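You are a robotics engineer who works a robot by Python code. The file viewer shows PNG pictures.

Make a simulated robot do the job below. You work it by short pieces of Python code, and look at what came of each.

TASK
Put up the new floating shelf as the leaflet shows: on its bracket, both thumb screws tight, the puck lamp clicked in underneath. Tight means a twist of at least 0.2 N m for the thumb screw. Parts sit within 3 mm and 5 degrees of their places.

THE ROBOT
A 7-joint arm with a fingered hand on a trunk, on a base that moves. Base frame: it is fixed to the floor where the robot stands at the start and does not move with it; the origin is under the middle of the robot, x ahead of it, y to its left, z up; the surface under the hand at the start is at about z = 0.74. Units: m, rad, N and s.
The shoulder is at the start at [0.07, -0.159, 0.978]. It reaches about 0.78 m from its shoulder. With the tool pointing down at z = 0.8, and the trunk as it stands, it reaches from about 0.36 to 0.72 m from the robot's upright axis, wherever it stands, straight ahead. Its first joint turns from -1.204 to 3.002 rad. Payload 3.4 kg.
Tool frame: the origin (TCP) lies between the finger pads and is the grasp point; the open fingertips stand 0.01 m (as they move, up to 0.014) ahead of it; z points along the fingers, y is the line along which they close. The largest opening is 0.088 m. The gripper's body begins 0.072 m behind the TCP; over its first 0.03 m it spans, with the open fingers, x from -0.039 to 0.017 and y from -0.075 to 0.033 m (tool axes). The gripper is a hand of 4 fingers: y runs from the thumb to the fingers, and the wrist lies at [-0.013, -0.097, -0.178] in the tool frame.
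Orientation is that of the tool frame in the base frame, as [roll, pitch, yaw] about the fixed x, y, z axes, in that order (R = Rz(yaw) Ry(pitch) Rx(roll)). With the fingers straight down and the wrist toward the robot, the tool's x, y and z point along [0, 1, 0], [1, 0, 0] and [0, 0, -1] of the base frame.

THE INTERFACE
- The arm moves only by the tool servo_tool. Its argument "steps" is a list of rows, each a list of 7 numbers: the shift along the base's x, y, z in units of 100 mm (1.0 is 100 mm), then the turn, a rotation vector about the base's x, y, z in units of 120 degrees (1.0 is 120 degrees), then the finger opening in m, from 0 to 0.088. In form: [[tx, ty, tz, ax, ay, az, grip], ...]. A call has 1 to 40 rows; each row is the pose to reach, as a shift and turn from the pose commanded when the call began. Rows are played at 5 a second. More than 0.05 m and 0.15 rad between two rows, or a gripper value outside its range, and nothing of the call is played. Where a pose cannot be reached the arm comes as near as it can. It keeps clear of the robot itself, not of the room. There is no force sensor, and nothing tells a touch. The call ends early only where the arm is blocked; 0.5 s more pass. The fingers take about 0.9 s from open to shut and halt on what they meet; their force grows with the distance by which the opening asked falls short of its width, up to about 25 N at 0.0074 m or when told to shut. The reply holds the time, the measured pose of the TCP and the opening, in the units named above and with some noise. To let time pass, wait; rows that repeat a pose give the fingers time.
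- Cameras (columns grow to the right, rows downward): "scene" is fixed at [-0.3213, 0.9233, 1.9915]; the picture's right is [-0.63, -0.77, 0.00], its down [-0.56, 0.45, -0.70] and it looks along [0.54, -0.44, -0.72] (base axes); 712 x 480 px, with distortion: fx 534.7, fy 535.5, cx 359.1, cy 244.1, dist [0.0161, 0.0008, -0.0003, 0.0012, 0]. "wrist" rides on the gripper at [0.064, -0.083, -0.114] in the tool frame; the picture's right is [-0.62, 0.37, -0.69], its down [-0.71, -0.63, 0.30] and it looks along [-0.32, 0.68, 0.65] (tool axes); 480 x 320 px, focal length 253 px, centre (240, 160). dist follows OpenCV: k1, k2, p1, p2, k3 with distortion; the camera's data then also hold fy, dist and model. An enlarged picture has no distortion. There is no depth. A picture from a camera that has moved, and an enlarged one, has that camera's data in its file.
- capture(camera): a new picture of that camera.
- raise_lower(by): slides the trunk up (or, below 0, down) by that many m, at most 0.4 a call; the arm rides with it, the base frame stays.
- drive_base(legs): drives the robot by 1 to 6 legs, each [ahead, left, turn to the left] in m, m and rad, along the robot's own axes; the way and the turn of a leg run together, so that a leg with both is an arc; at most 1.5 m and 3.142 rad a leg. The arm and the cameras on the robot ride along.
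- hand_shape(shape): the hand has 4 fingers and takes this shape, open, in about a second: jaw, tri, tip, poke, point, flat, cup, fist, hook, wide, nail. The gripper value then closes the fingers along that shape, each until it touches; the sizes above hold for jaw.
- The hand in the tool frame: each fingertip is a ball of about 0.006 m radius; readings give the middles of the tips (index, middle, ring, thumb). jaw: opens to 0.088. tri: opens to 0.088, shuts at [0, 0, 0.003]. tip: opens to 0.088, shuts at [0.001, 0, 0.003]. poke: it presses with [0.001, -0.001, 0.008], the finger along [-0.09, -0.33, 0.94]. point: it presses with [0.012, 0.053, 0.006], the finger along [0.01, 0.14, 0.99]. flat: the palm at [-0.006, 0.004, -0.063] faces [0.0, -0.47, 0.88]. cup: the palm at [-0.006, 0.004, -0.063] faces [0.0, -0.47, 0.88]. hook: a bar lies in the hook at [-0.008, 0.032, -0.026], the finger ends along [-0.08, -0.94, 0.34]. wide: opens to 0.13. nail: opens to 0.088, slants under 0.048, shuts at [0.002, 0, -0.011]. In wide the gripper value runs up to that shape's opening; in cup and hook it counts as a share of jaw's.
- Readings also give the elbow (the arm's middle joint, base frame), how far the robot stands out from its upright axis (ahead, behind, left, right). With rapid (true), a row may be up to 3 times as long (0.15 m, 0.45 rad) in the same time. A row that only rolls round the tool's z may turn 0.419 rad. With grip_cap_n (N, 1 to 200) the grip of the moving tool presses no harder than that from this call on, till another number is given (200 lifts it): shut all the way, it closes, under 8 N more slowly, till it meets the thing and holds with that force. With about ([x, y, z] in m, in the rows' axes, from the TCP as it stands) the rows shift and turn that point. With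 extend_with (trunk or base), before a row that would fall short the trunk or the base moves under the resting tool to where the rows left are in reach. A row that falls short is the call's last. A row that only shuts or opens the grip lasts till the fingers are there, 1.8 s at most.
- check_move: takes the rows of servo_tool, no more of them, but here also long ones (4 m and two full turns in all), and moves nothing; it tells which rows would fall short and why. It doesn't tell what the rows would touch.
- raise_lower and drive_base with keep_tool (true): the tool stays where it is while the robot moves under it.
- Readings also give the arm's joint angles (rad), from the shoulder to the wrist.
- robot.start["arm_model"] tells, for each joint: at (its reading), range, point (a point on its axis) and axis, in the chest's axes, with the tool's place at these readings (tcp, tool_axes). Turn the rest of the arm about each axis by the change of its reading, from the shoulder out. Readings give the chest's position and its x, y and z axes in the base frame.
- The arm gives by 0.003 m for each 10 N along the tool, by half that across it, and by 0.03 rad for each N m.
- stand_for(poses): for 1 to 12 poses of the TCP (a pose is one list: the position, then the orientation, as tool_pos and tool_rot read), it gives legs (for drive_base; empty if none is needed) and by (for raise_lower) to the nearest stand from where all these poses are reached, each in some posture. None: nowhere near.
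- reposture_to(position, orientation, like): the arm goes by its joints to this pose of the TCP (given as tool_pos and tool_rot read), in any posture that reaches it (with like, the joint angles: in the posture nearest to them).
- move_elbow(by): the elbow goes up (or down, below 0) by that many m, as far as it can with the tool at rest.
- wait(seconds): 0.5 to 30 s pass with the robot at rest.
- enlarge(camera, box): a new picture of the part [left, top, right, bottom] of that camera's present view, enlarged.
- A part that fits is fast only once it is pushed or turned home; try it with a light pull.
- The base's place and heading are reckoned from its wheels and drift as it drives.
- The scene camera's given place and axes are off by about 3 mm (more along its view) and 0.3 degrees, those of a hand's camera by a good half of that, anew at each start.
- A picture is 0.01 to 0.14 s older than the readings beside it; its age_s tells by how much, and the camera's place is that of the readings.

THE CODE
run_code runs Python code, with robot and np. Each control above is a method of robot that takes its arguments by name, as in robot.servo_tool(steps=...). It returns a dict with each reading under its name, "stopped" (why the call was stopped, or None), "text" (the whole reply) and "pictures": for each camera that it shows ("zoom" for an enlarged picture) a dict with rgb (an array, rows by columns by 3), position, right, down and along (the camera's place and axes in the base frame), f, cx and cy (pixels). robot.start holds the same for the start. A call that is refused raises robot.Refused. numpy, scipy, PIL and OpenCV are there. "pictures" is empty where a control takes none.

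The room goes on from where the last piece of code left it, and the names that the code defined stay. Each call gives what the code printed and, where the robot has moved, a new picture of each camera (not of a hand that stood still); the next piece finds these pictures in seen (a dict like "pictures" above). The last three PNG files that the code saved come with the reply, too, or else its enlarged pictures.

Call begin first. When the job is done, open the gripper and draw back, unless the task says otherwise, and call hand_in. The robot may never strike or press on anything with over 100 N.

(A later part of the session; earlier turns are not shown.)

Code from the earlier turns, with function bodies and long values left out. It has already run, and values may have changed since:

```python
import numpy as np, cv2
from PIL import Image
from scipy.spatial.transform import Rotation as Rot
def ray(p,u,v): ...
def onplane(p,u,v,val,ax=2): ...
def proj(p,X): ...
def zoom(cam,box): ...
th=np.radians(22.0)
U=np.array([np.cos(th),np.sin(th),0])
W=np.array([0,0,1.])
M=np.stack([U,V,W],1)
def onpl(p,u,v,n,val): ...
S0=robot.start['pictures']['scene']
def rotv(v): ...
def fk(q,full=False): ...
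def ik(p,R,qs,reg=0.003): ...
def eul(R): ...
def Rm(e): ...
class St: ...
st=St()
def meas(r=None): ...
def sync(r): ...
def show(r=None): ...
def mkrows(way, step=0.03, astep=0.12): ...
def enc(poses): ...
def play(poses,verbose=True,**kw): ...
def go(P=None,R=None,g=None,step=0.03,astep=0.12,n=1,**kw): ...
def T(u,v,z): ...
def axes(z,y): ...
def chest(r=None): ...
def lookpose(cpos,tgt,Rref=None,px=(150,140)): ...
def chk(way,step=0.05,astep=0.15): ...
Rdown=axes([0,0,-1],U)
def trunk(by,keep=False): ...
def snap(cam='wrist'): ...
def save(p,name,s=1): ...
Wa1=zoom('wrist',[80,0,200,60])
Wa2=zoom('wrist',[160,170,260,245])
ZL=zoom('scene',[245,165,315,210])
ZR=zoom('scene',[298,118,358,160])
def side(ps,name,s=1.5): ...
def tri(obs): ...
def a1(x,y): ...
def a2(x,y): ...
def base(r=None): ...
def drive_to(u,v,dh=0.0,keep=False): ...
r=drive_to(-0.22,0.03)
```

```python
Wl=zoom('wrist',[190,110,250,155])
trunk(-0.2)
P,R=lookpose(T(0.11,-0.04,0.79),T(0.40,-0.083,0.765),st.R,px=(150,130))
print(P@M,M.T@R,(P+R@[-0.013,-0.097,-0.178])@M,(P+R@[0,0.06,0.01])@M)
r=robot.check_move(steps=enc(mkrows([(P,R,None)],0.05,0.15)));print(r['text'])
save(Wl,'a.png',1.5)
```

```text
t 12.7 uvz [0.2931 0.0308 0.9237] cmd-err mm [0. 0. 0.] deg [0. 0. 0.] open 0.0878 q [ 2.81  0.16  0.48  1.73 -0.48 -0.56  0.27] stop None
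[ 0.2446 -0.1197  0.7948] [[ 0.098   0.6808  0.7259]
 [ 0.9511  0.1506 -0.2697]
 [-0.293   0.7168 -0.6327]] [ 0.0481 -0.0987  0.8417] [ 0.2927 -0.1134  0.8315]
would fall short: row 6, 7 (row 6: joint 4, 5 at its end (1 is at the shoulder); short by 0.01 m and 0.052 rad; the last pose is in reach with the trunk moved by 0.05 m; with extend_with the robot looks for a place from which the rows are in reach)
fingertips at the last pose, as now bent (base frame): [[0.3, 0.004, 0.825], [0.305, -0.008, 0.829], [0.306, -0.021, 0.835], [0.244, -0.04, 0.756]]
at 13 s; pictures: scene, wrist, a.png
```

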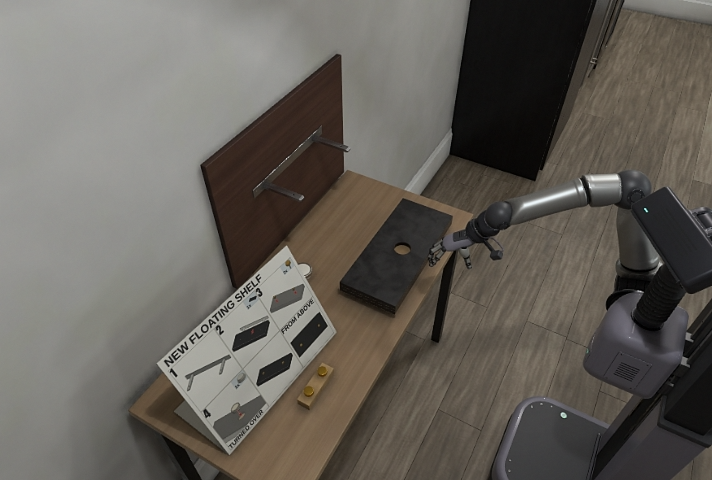

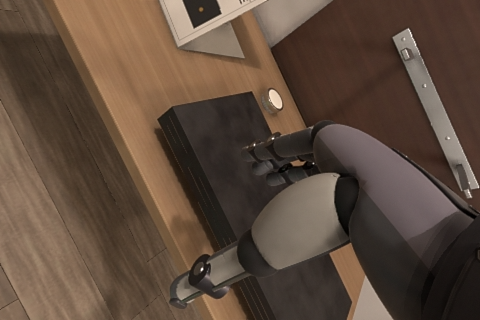

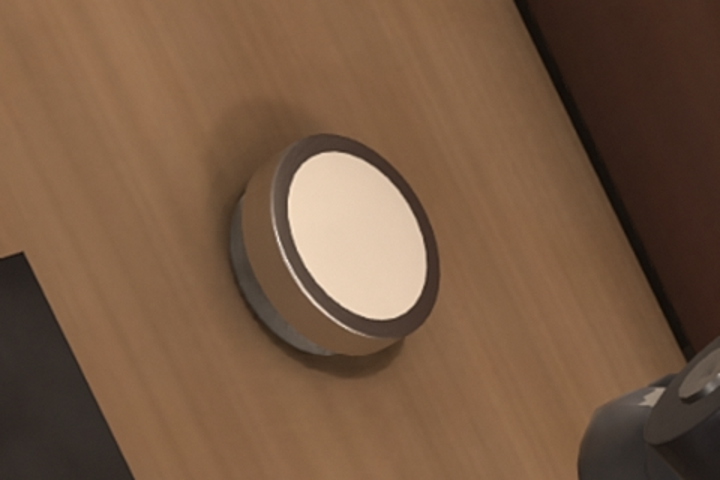

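```python
Wb=snap()
P,R=lookpose(T(0.15,-0.12,0.785),T(0.40,-0.083,0.765),st.R,px=(290,70))
print(P@M,M.T@R,(P+R@[-0.013,-0.097,-0.178])@M,(P+R@[0,0.06,0.01])@M)
Pm=P.copy();Pm[2]=0.9
r=robot.check_move(steps=enc(mkrows([(Pm,R,None),(P,R,None)],0.05,0.15)));print(r['text'])
```

```text
[ 0.2803 -0.1488  0.7033] [[-0.3259  0.896   0.3017]
 [ 0.9429  0.3312  0.035 ]
 [-0.0686  0.2958 -0.9528]] [ 0.144  -0.1994  0.8451] [ 0.3371 -0.1286  0.7115]
every row is in reach
fingertips at the last pose, as now bent (base frame): [[0.348, 0.002, 0.713], [0.358, -0.008, 0.713], [0.366, -0.019, 0.717], [0.281, -0.065, 0.685]]
at 13 s; pictures: scene, wrist
```

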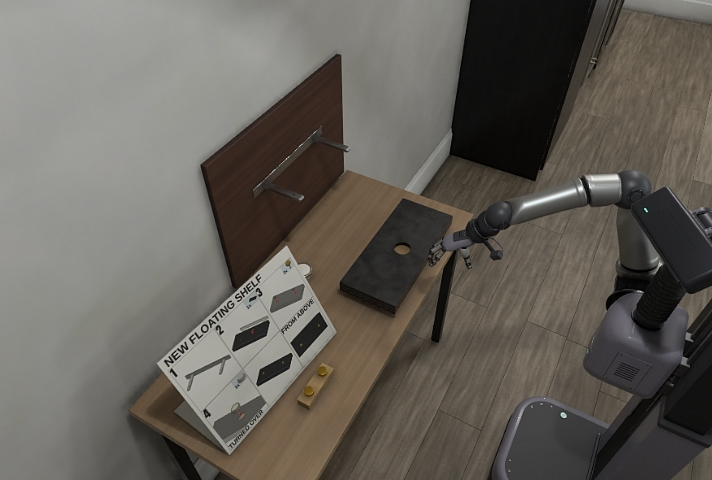

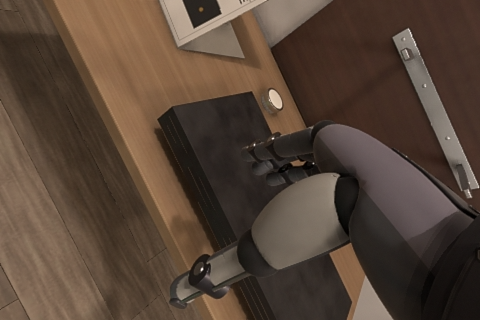

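```python
P=P-0.035*U;Pm=P.copy();Pm[2]=0.9
play(mkrows([(Pm,R,None),(P,R,None)]))
Wc=zoom('wrist',[170,0,380,140]);Wc0=snap()
save(Wc,'a.png',2)
```

```text
t 16.4 uvz [ 0.2439 -0.1491  0.7003] cmd-err mm [-1.4 -0.3 -3. ] deg [ 0.13  0.07 -0.09] open 0.0876 q [ 2.23  1.35  0.54  2.3  -2.74 -0.6   1.24] stop None
at 16 s; pictures: scene, wrist, a.png
```

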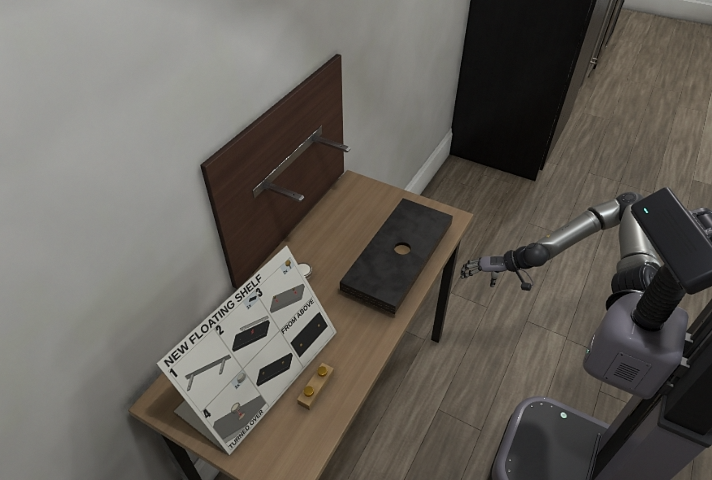

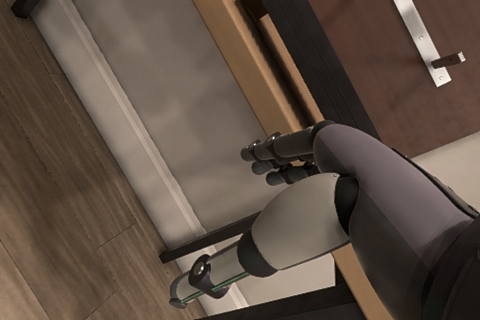

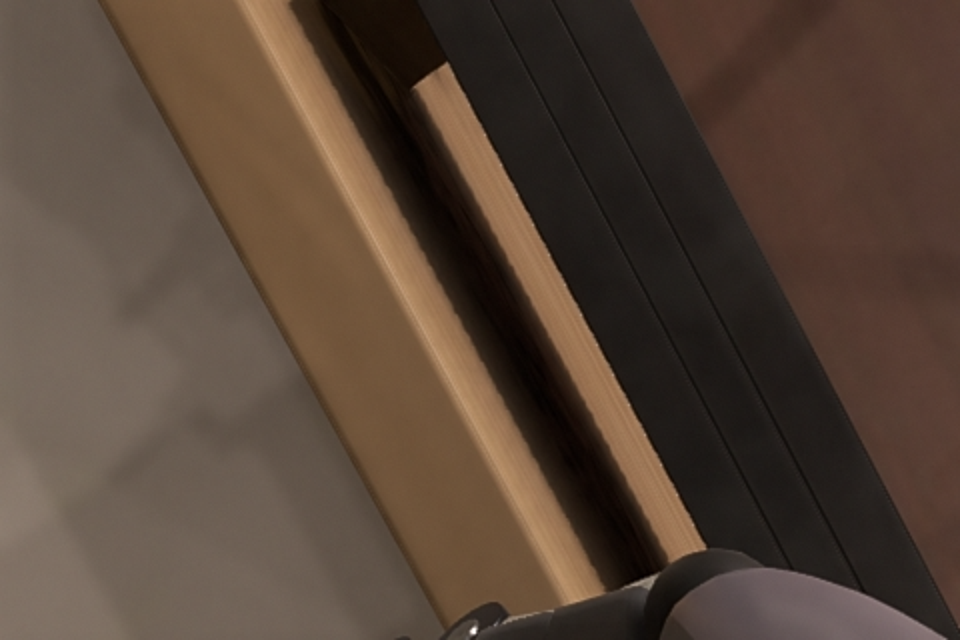

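```python
def h2(p,x,y,s=2):return (p,(x+.5)/s-.5,(y+.5)/s-.5)
for n,q in dict(top=(632,0),top2=(958,620),l1=(555,0),l2=(492,0),bot=(417,0),bot2=(706,547)).items():
    print(n,onpl(*h2(Wc,*q),U,0.397)@M)
for n,q in dict(edge=(245,0),edge2=(560,605)).items():
    print(n,onpl(*h2(Wc,*q),U,0.359)@M)
print('batten',onplane(*h2(Wc,320,0),0.74)@M,onplane(*h2(Wc,412,90),0.74)@M)
Wd=zoom('wrist',[400,25,480,100]);save(Wd,'a.png',2)
ZH=zoom('scene',[455,235,545,300]);save(ZH,'b.png',1.5)
```

```text
top [ 0.397  -0.0336  0.8025]
top2 [ 0.397  -0.1835  0.8032]
l1 [ 0.397  -0.0238  0.7895]
l2 [ 0.397  -0.0155  0.7784]
bot [ 0.397  -0.0053  0.7648]
bot2 [ 0.397  -0.1438  0.7645]
edge [0.359  0.0006 0.7381]
edge2 [ 0.359  -0.1376  0.7359]
batten [0.449  0.0328 0.74  ] [0.5571 0.0377 0.74  ]
at 16 s; pictures: a.png, b.png
```

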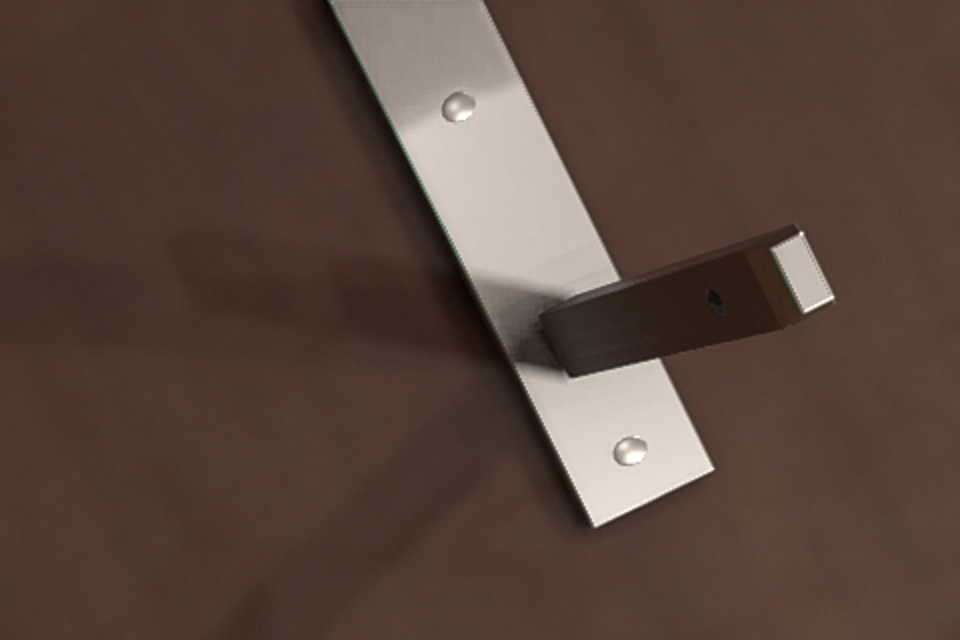

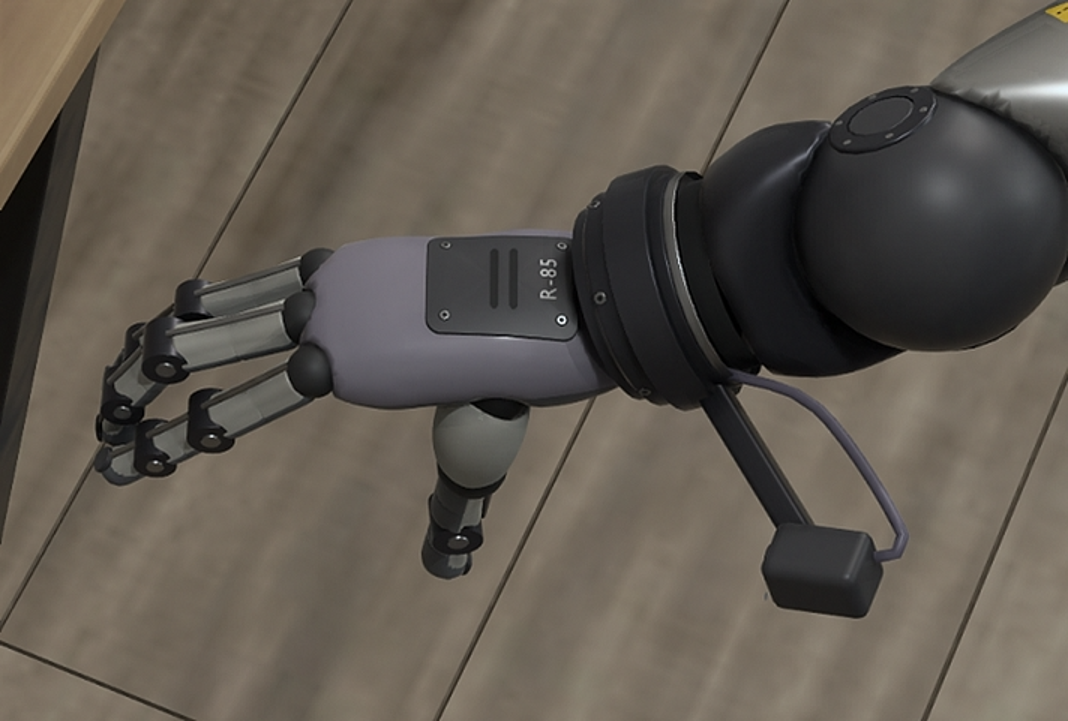

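```python
go(T(0.25,-0.12,0.92))
SC=np.array(S0['position'])
Pv=T(0.36,-0.12,0.98)
xd=-(SC-Pv)/np.linalg.norm(SC-Pv)
zt=U-xd*(U@xd);zt/=np.linalg.norm(zt)
Rv=np.stack([xd,np.cross(zt,xd),zt],1)
print(M.T@Rv)
r=robot.check_move(steps=enc(mkrows([(Pv,Rv,None)],0.05,0.15)));print(r['text'])
```

```text
t 18.6 uvz [ 0.2467 -0.1217  0.9162] cmd-err mm [-3.3 -1.7 -3.8] deg [ 0.13  0.07 -0.09] open 0.0876 q [ 2.68  1.23  0.86  2.24 -1.73 -0.92  0.73] stop None
[[ 0.2047  0.      0.9788]
 [-0.7194  0.6781  0.1505]
 [-0.6637 -0.735   0.1388]]
every row is in reach
fingertips at the last pose, as now bent (base frame): [[0.37, 0.052, 0.939], [0.364, 0.061, 0.947], [0.355, 0.068, 0.956], [0.392, -0.008, 1.015]]
at 19 s; pictures: scene, wrist
```

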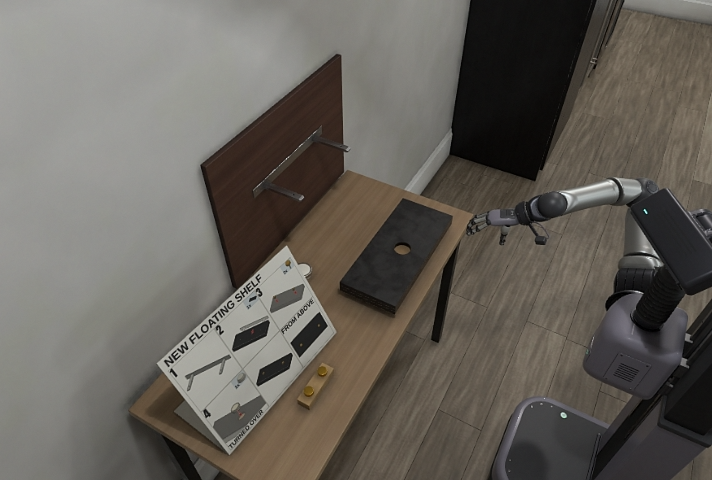

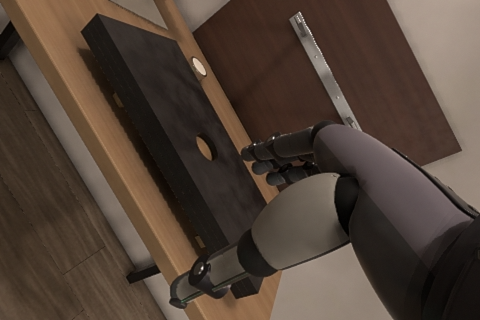

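```python
We=snap();We1=zoom('wrist',[60,0,240,120]);We2=zoom('wrist',[140,110,290,210]);We3=zoom('wrist',[160,220,310,320])
side([We1,We2],'a.png',2)
go(Pv,Rv,0.05)
def scn(X,half=45):
    c=proj(S0,X); return zoom('scene',[max(0,c[0]-half),max(0,c[1]-half*.674),min(712,c[0]+half),min(480,c[1]+half*.674)])
def toolgrid(p,name,x=0.0,s=1.6):
    Pm,Rm_=meas(); im=cv2.resize(p['rgb'],None,fx=s,fy=s,interpolation=cv2.INTER_CUBIC).copy(); ov=im.copy()
    f=lambda y,z: tuple(np.round((proj(p,Pm+Rm_@[x,y,z])+.5)*s-.5).astype(int).tolist())
    for y in np.arange(-0.08,0.081,0.02):
        cv2.line(ov,f(y,-0.12),f(y,0.02),(0,255,0),1);cv2.putText(ov,'y%d'%round(y*1000),f(y,0.03),0,0.5,(255,255,0),1)
    for z in np.arange(-0.12,0.021,0.02):
        cv2.line(ov,f(-0.08,z),f(0.08,z),(0,255,255),1);cv2.putText(ov,'z%d'%round(z*1000),f(0.088,z),0,0.5,(255,255,0),1)
    save(cv2.addWeighted(im,.5,ov,.5,0),name)
H1=scn(Pv+Rv@[0,-0.01,-0.04],55);toolgrid(H1,'b.png');print(st.r['fingertips'])
go(g=0.036,n=2)
H2=scn(Pv+Rv@[0,-0.01,-0.04],55);toolgrid(H2,'c.png');print(st.r['fingertips'])
```

```text
t 23.4 uvz [ 0.362  -0.1213  0.978 ] cmd-err mm [ 2.  -1.3 -2. ] deg [0.18 0.05 0.03] open 0.0508 q [ 2.59  1.1   0.71  1.97 -1.43 -0.28 -2.08] stop None
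[[0.0048, 0.031, 0.0043], [-0.0088, 0.0313, 0.003], [-0.0229, 0.0326, -0.0004], [-0.0003, -0.0324, 0.003]]
t 24.5 uvz [ 0.362  -0.1213  0.978 ] cmd-err mm [ 2.  -1.3 -2. ] deg [ 0.2  -0.04 -0.05] open 0.0352 q [ 2.59  1.1   0.71  1.97 -1.43 -0.28 -2.07] stop None
[[0.0045, 0.0227, 0.0029], [-0.0088, 0.0239, 0.003], [-0.0223, 0.0248, 0.0001], [0.0, -0.0245, 0.0014]]
at 25 s; pictures: scene, wrist, a.png, b.png, c.png
```

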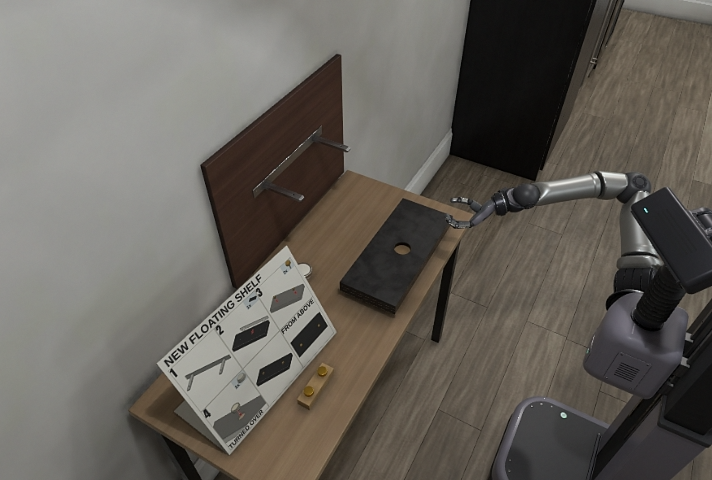

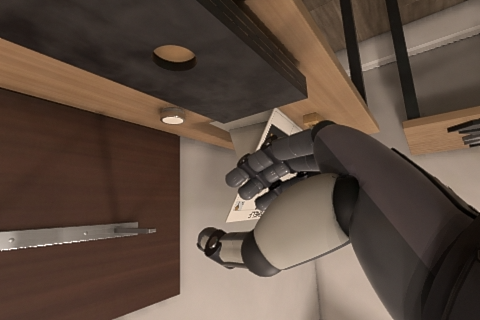

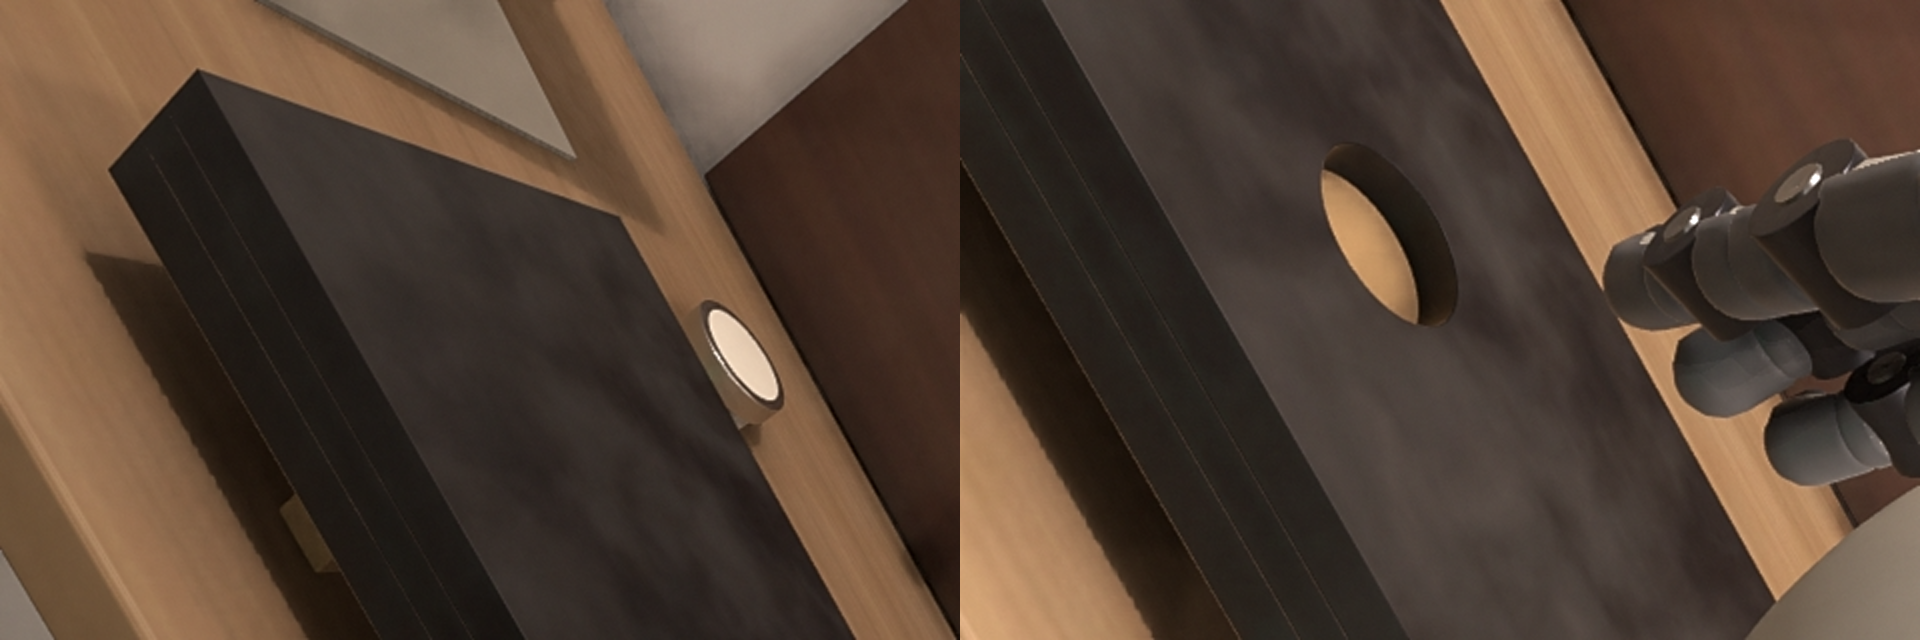

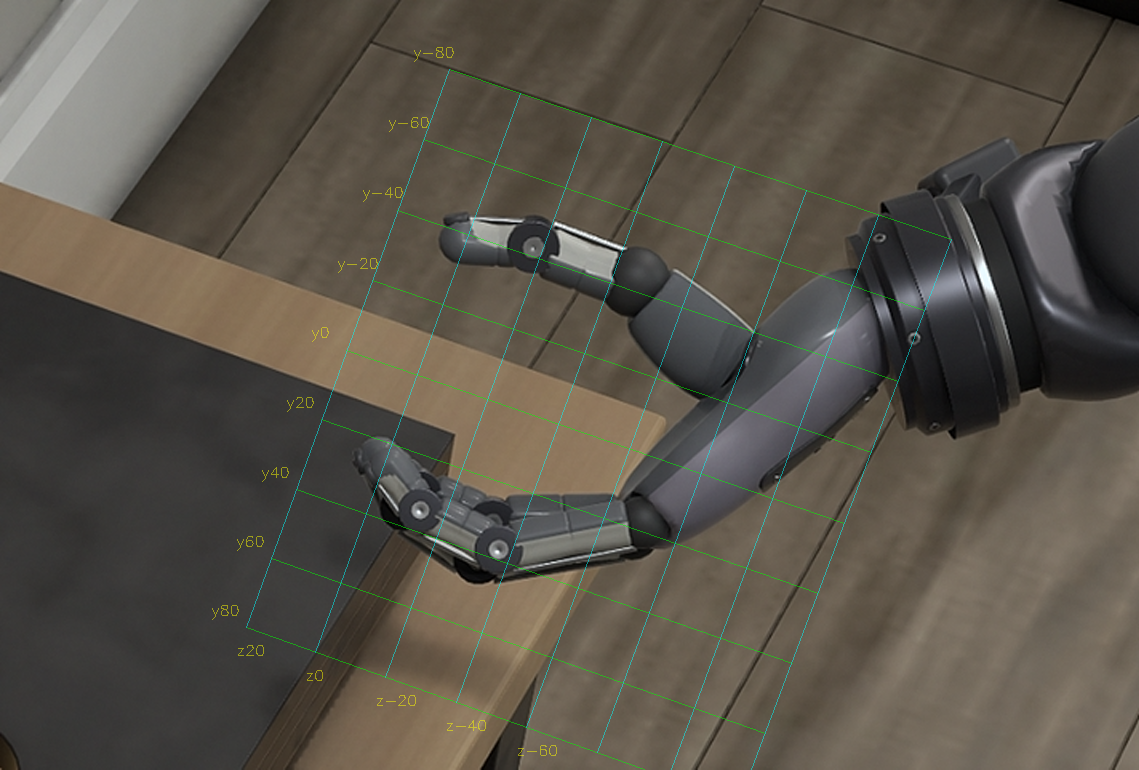

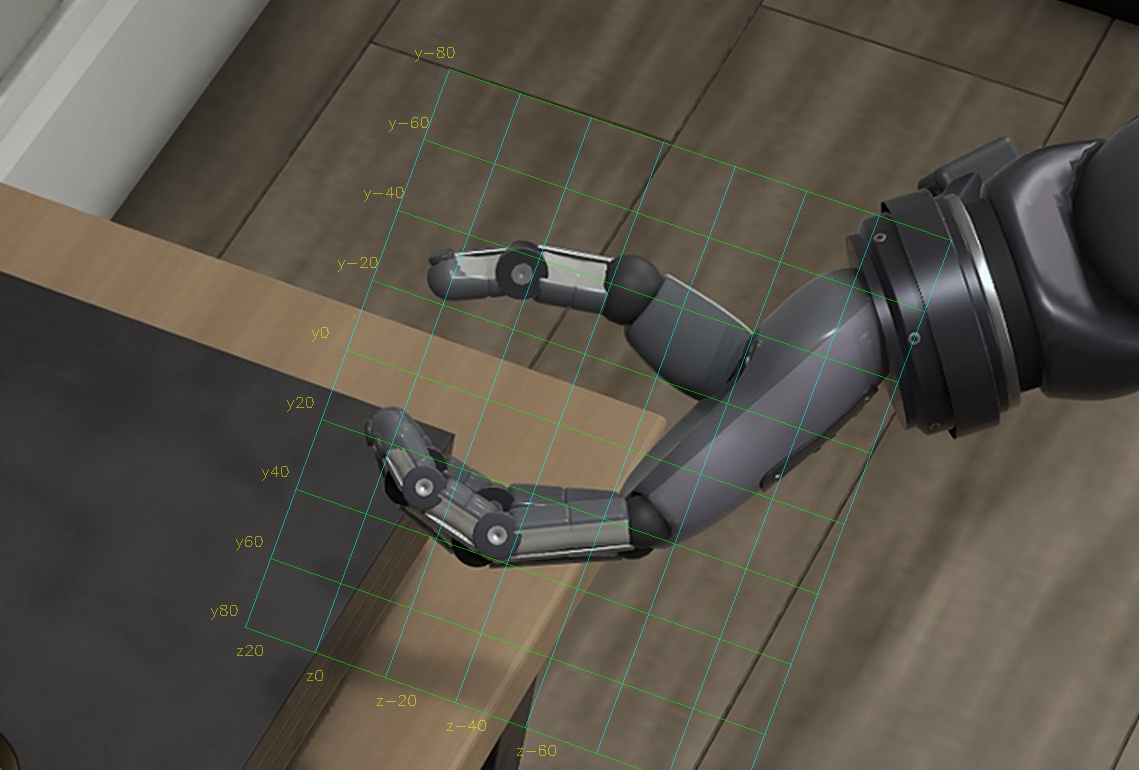

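```python
Pm,Rm_=meas()
def toolpt(p,x,y,xt,s=1.6):
    X=onpl(*h2(p,x,y,s),Rm_[:,0],Pm@Rm_[:,0]+xt); return (Rm_.T@(X-Pm)*1000).round(1)
print('H1')
for n,(x,y,xt) in dict(ringtip=(378,459,-.023),thumbtip=(463,241,0),midknuck=(472,583,-.009),midDIP=(388,527,-.009),ringPIP=(498,549,-.023),idxPIPin=(492,499,.005),prox1=(510,496,.005),prox2=(565,494,.005),prox3=(618,496,.005),palm=(660,448,0),thIPin=(530,275,0),thprox=(575,290,0),thMCPin=(625,313,0),thbase=(632,330,0),thbase2=(660,372,0)).items(): print(n,toolpt(H1,x,y,xt))
print('H2')
for n,(x,y,xt) in dict(ringtip=(387,428,-.023),thumbtip=(450,277,0),midknuck=(472,567,-.009),midDIP=(392,507,-.009),ringPIP=(497,535,-.023),idxPIPin=(495,486,.005),prox1=(512,486,.005),prox2=(567,488,.005),prox3=(620,493,.005),thIPin=(520,299,0),thprox=(575,308,0),thMCPin=(622,323,0),thbase=(627,338,0),thbase2=(660,378,0)).items(): print(n,toolpt(H2,x,y,xt))
# shelf in wrist-camera terms
print('corner top',onplane(*h2(We1,198,69),0.8025)@M,'far',onplane(*h2(We1,619,218),0.8025)@M,'bottom',onplane(*h2(We1,108,169),0.7645)@M)
print('recess',onplane(*h2(We2,1389-960,235),0.8025)@M,onplane(*h2(We2,1340-960,143),0.8025)@M,onplane(*h2(We2,1438-960,327),0.8025)@M)
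print('front edge',onplane(*h2(We2,1046-960,0),0.8025)@M,onplane(*h2(We2,1410-960,638),0.8025)@M,'back',onplane(*h2(We2,1440-960,0),0.8025)@M,onplane(*h2(We2,1776-960,600),0.8025)@M)
print('batten',onplane(*h2(We1,280,513),0.7395)@M,onplane(*h2(We1,314,572),0.7395)@M)
save(We3,'a.png',2)
```

```text
H1
ringtip [-23.   24.6   1.9]
thumbtip [ -0.  -37.8   0.7]
midknuck [ -9.   47.8 -33. ]
midDIP [-9.  41.1 -6.8]
ringPIP [-23.   36.6 -36. ]
idxPIPin [  5.   25.  -30.5]
prox1 [  5.   22.6 -34.7]
prox2 [  5.   17.2 -48.3]
prox3 [  5.   13.  -61.7]
palm [ -0.   -2.9 -67.5]
thIPin [ -0.  -35.1 -19.2]
thprox [  0.  -35.2 -31.8]
thMCPin [ -0.  -33.8 -46.4]
thbase [ -0.  -30.1 -49.7]
thbase2 [ -0.  -22.  -60.5]
H2
ringtip [-23.   16.1   2.5]
thumbtip [ -0.  -27.6   0.7]
midknuck [ -9.   43.7 -31.5]
midDIP [-9.  35.7 -6. ]
ringPIP [-23.   33.2 -34.5]
idxPIPin [  5.   21.4 -30. ]
prox1 [  5.   19.9 -34.3]
prox2 [  5.   15.5 -48.3]
prox3 [  5.  12. -62.]
thIPin [ -0.  -28.2 -18.9]
thprox [ -0.  -30.7 -33.5]
thMCPin [  0.  -31.  -46.5]
thbase [ -0.  -27.7 -49.2]
thbase2 [  0.  -20.5 -61.1]
corner top [0.3951 0.1377 0.8025] far [0.572  0.1363 0.8025] bottom [0.3955 0.1383 0.7645]
recess [ 0.4729 -0.0715  0.8025] [ 0.4742 -0.0457  0.8025] [ 0.4715 -0.0972  0.8025]
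front edge [ 0.3962 -0.0004  0.8025] [ 0.3956 -0.1496  0.8025] back [ 0.5734 -0.0123  0.8025] [ 0.5741 -0.2231  0.8025]
batten [0.4156 0.0571 0.7395] [0.4155 0.039  0.7395]
at 25 s; pictures: a.png
```

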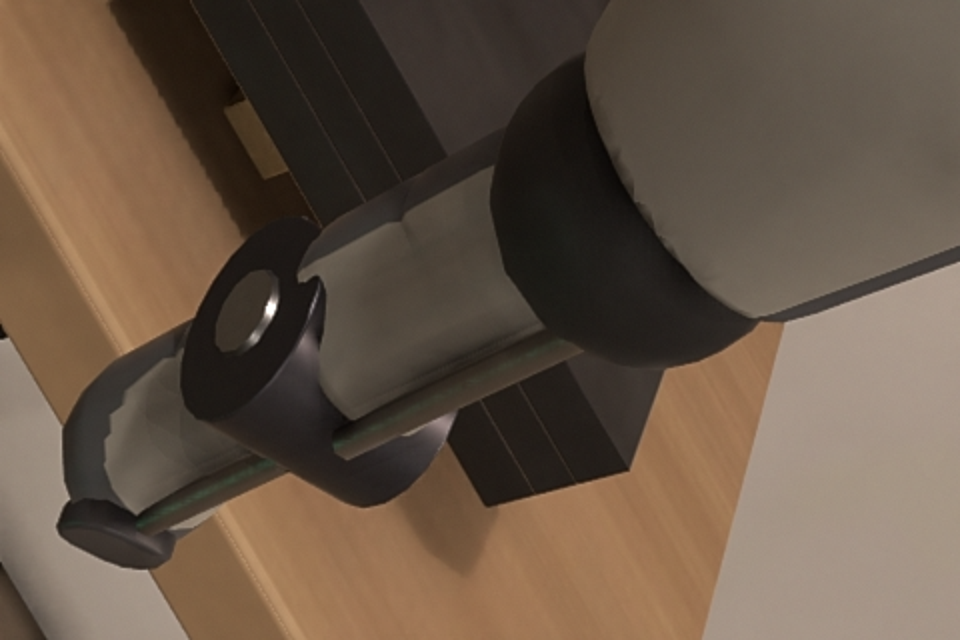

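```python
print('right',onplane(*h2(We3,629,470),0.8025)@M,onplane(*h2(We3,488,506),0.7645)@M,'batten',onplane(*h2(We3,224,108),0.7395)@M,onplane(*h2(We3,264,179),0.7395)@M)
def Rg(alpha,roll=0):
    a=np.radians(alpha); return rotv(U*np.radians(roll))@axes(U*np.cos(a)-W*np.sin(a),-W)
Ppre=T(0.345,-0.077,0.83)
r=robot.check_move(steps=enc(mkrows([(T(0.33,-0.077,0.9),Rg(6),None),(Ppre,Rg(6),None),(T(0.35,-0.077,0.79),None,None),(T(0.44,-0.077,0.79),None,None)],0.05,0.15)));print(r['text'])
play(mkrows([(T(0.33,-0.077,0.9),Rg(6),0.056),(Ppre,Rg(6),None)]))
Wf=snap();save(Wf,'a.png',2.5)
```

```text
right [ 0.3954 -0.2808  0.8025] [ 0.3967 -0.2817  0.7645] batten [ 0.4167 -0.1819  0.7395] [ 0.4163 -0.2012  0.7395]
every row is in reach
fingertips at the last pose, as now bent (base frame): [[0.439, 0.088, 0.764], [0.434, 0.101, 0.763], [0.426, 0.113, 0.763], [0.441, 0.095, 0.811]]
t 27.1 uvz [ 0.3459 -0.0789  0.8273] cmd-err mm [ 0.9 -1.9 -2.7] deg [ 0.23 -0.26 -0.07] open 0.055 q [ 2.45  0.54  0.59  2.08 -2.12 -0.75 -1.37] stop None
at 27 s; pictures: scene, wrist, a.png
```

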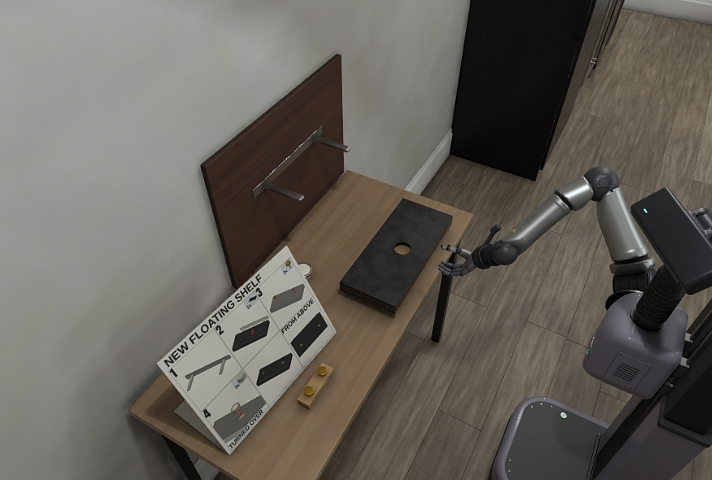

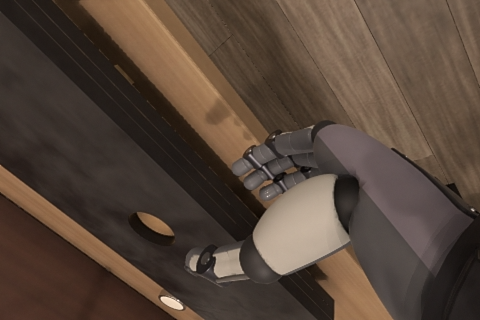

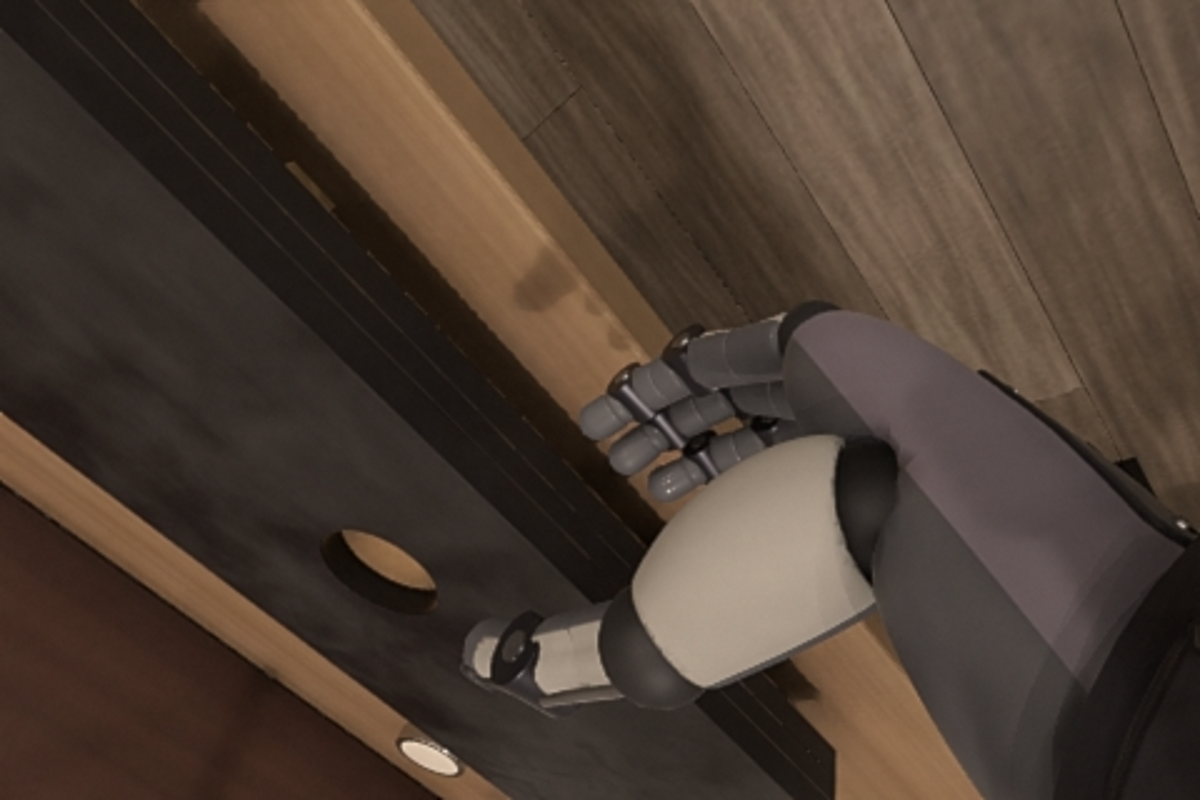

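```python
def gam(im,g=0.6): return (255*(im/255.)**g).astype(np.uint8)
def boxlines(c,R,h):
    L=[]
    for a in range(3):
        b,d=(a+1)%3,(a+2)%3
        for s1 in(-1,1):
            for s2 in(-1,1):
                p=np.zeros(3);p[b]=s1*h[b];p[d]=s2*h[d];q=p.copy();p[a]=-h[a];q[a]=h[a]
                L.append(np.linspace(c+R@p,c+R@q,40))
    return L
def circ(c,R,r,n=40): 
    t=np.linspace(0,2*np.pi,n);return c+(R[:,:2]@np.stack([np.cos(t),np.sin(t)])*r).T
def draw(p,L,s=2,col=(0,255,0),g=0.6,pts=[]):
    im=cv2.resize(gam(p['rgb'],g),None,fx=s,fy=s,interpolation=cv2.INTER_CUBIC).copy()
    for l in L:
        l=np.array(l);ok=(l-p['position'])@p['along']>0.02
        if ok.sum()<2: continue
        q=(proj(p,l[ok])+.5)*s-.5
        cv2.polylines(im,[np.round(q*16).astype(np.int32)],False,col,1,cv2.LINE_AA,4)
    for X in pts:
        q=(proj(p,X)+.5)*s-.5;cv2.circle(im,tuple(np.round(q*16).astype(int).tolist()),48,(255,0,0),1,cv2.LINE_AA,4)
    return im
HS=np.array([0.09,0.21,0.019])
cS=T(0.485,-0.0715,0.7835)
L=boxlines(cS,M,HS)+[circ(T(0.474,-0.0715,0.8025),M,0.0255),np.linspace(T(0.358,-0.39,0.7395),T(0.358,0.5,0.7395),50)]
def tips(r=None):
    r=r or st.r;P,R=meas(r);return P+np.array(r['fingertips'])@R.T
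save(draw(Wf,L,2.5,pts=tips()),'a.png')
save(draw(We,L,2.5),'b.png')
save(draw(Wb,L,2.5),'c.png')
```

```text
at 27 s; pictures: a.png, b.png, c.png
```

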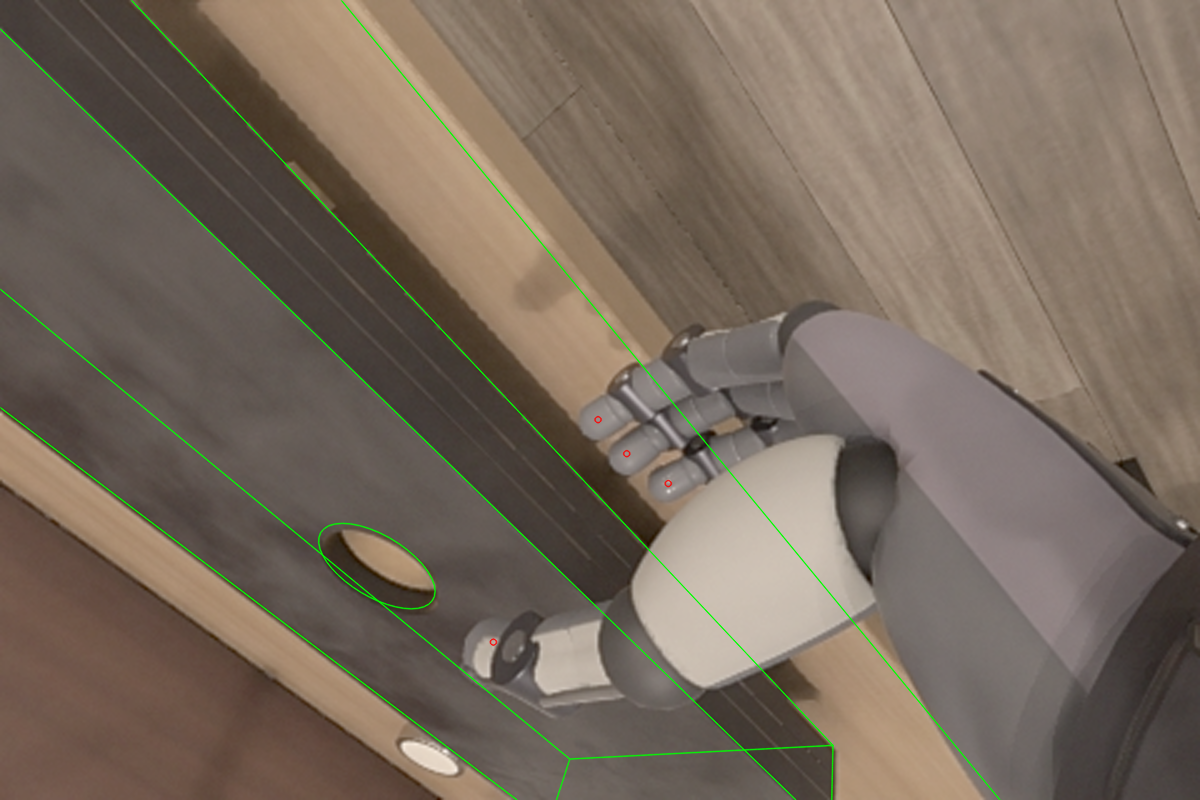

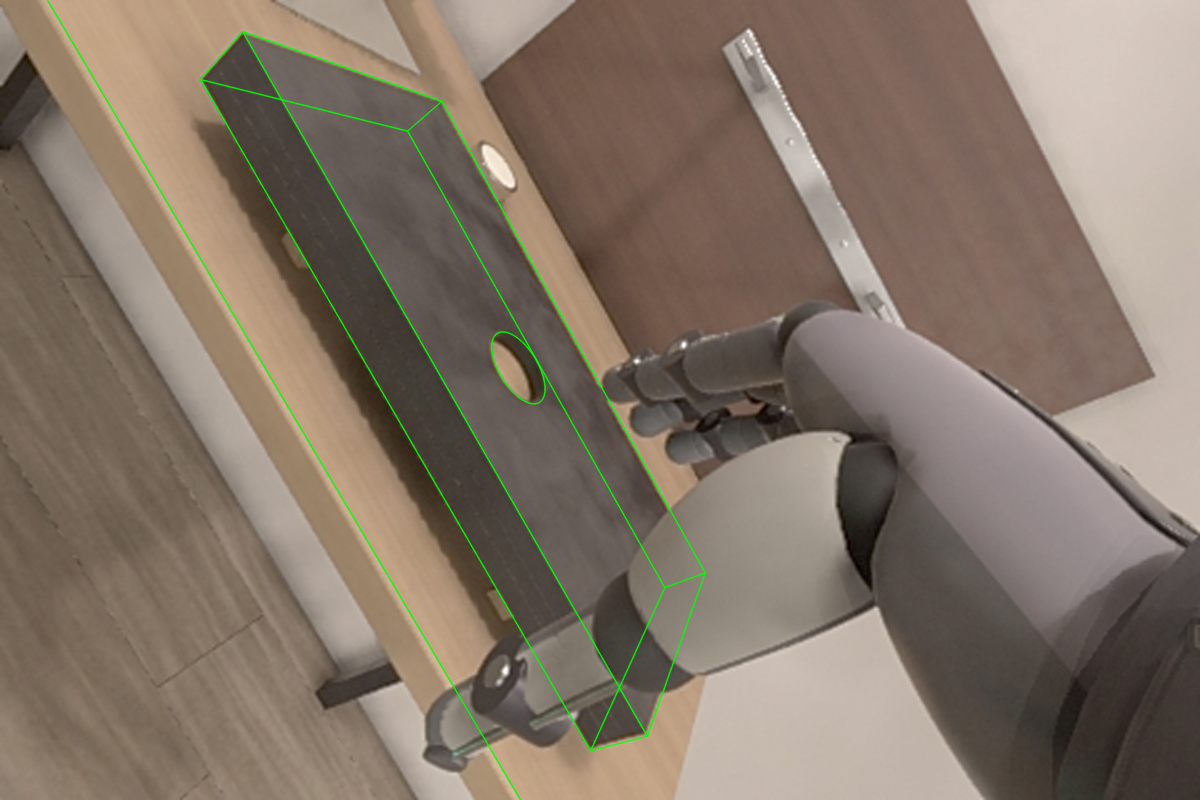

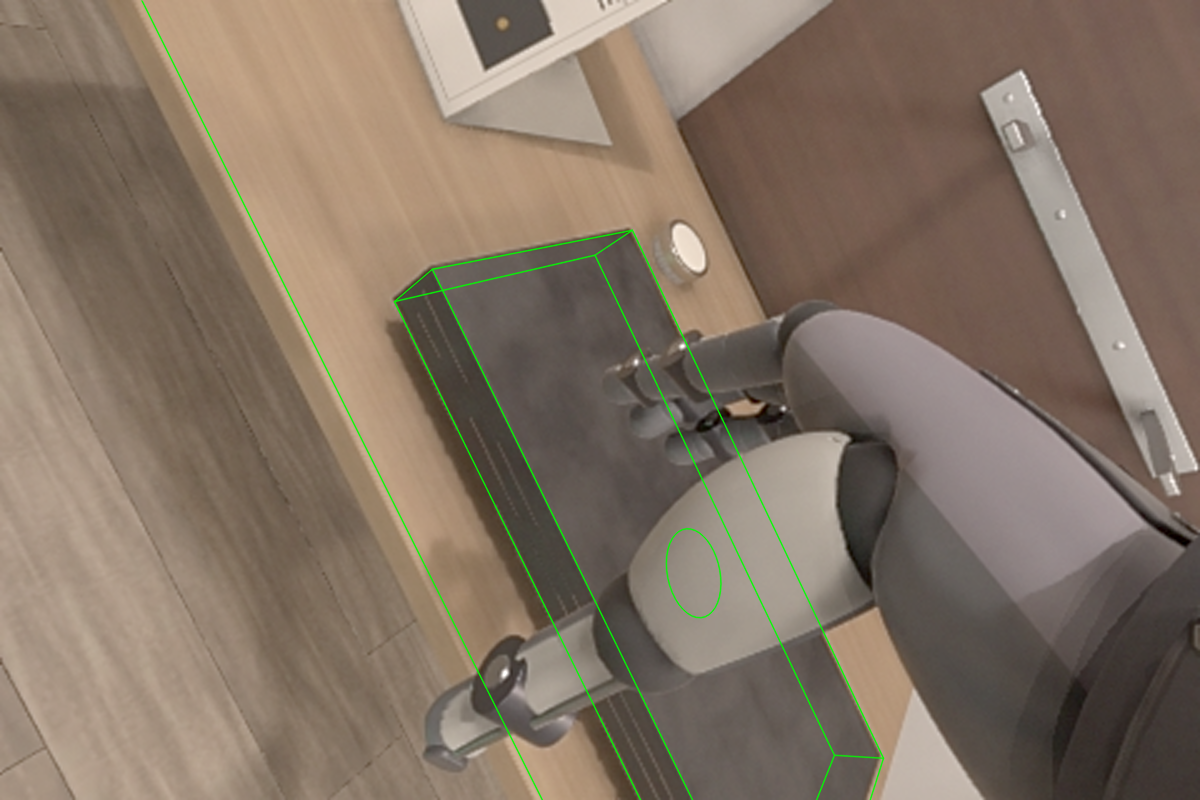

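```python
def fix(P,R=None,it=2,tol=0.0006,**kw):
    # steer the measured pose to P,R
    for i in range(it):
        p,Rr=meas();e=np.array(P)-p
        dR=np.eye(3) if R is None else R@Rr.T
        if np.linalg.norm(e)<tol and Rot.from_matrix(dR).magnitude()<0.003:break
        go(st.P+e,dR@st.R,n=2,verbose=False,**kw)
    show()
go(T(0.35,-0.075,0.80),Rg(9),step=0.01)
go(T(0.385,-0.075,0.793),step=0.01)
fix(T(0.385,-0.0765,0.7905),Rg(9))
print(tips()@M)
Wg=zoom('wrist',[150,90,330,210]);save(draw(Wg,L,2,pts=tips()),'a.png')
Hs=scn(st.P,35);save(gam(Hs['rgb'],0.8),'b.png',1.3)
```

```text
t 28.4 uvz [ 0.3505 -0.0756  0.7958] cmd-err mm [ 0.5 -0.6 -4.2] deg [-0.06 -0.11 -0.18] open 0.055 q [ 2.38  0.49  0.58  2.03 -2.11 -0.72 -1.37] stop None
t 29.7 uvz [ 0.3855 -0.0769  0.7907] cmd-err mm [ 0.5 -1.9 -2.3] deg [-0.06  0.01 -0.18] open 0.055 q [ 2.3   0.44  0.58  1.87 -2.05 -0.66 -1.45] stop None
t 32.0 uvz [ 0.3853 -0.0759  0.79  ] cmd-err mm [-0.4 -0.2 -3.9] deg [-0.    0.08  0.26] open 0.0552 q [ 2.31  0.44  0.58  1.87 -2.05 -0.65 -1.46] stop None
[[ 0.3829 -0.0808  0.757 ]
 [ 0.3842 -0.0664  0.7557]
 [ 0.3791 -0.0524  0.7571]
 [ 0.3929 -0.0765  0.8233]]
at 32 s; pictures: scene, wrist, a.png, b.png
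```

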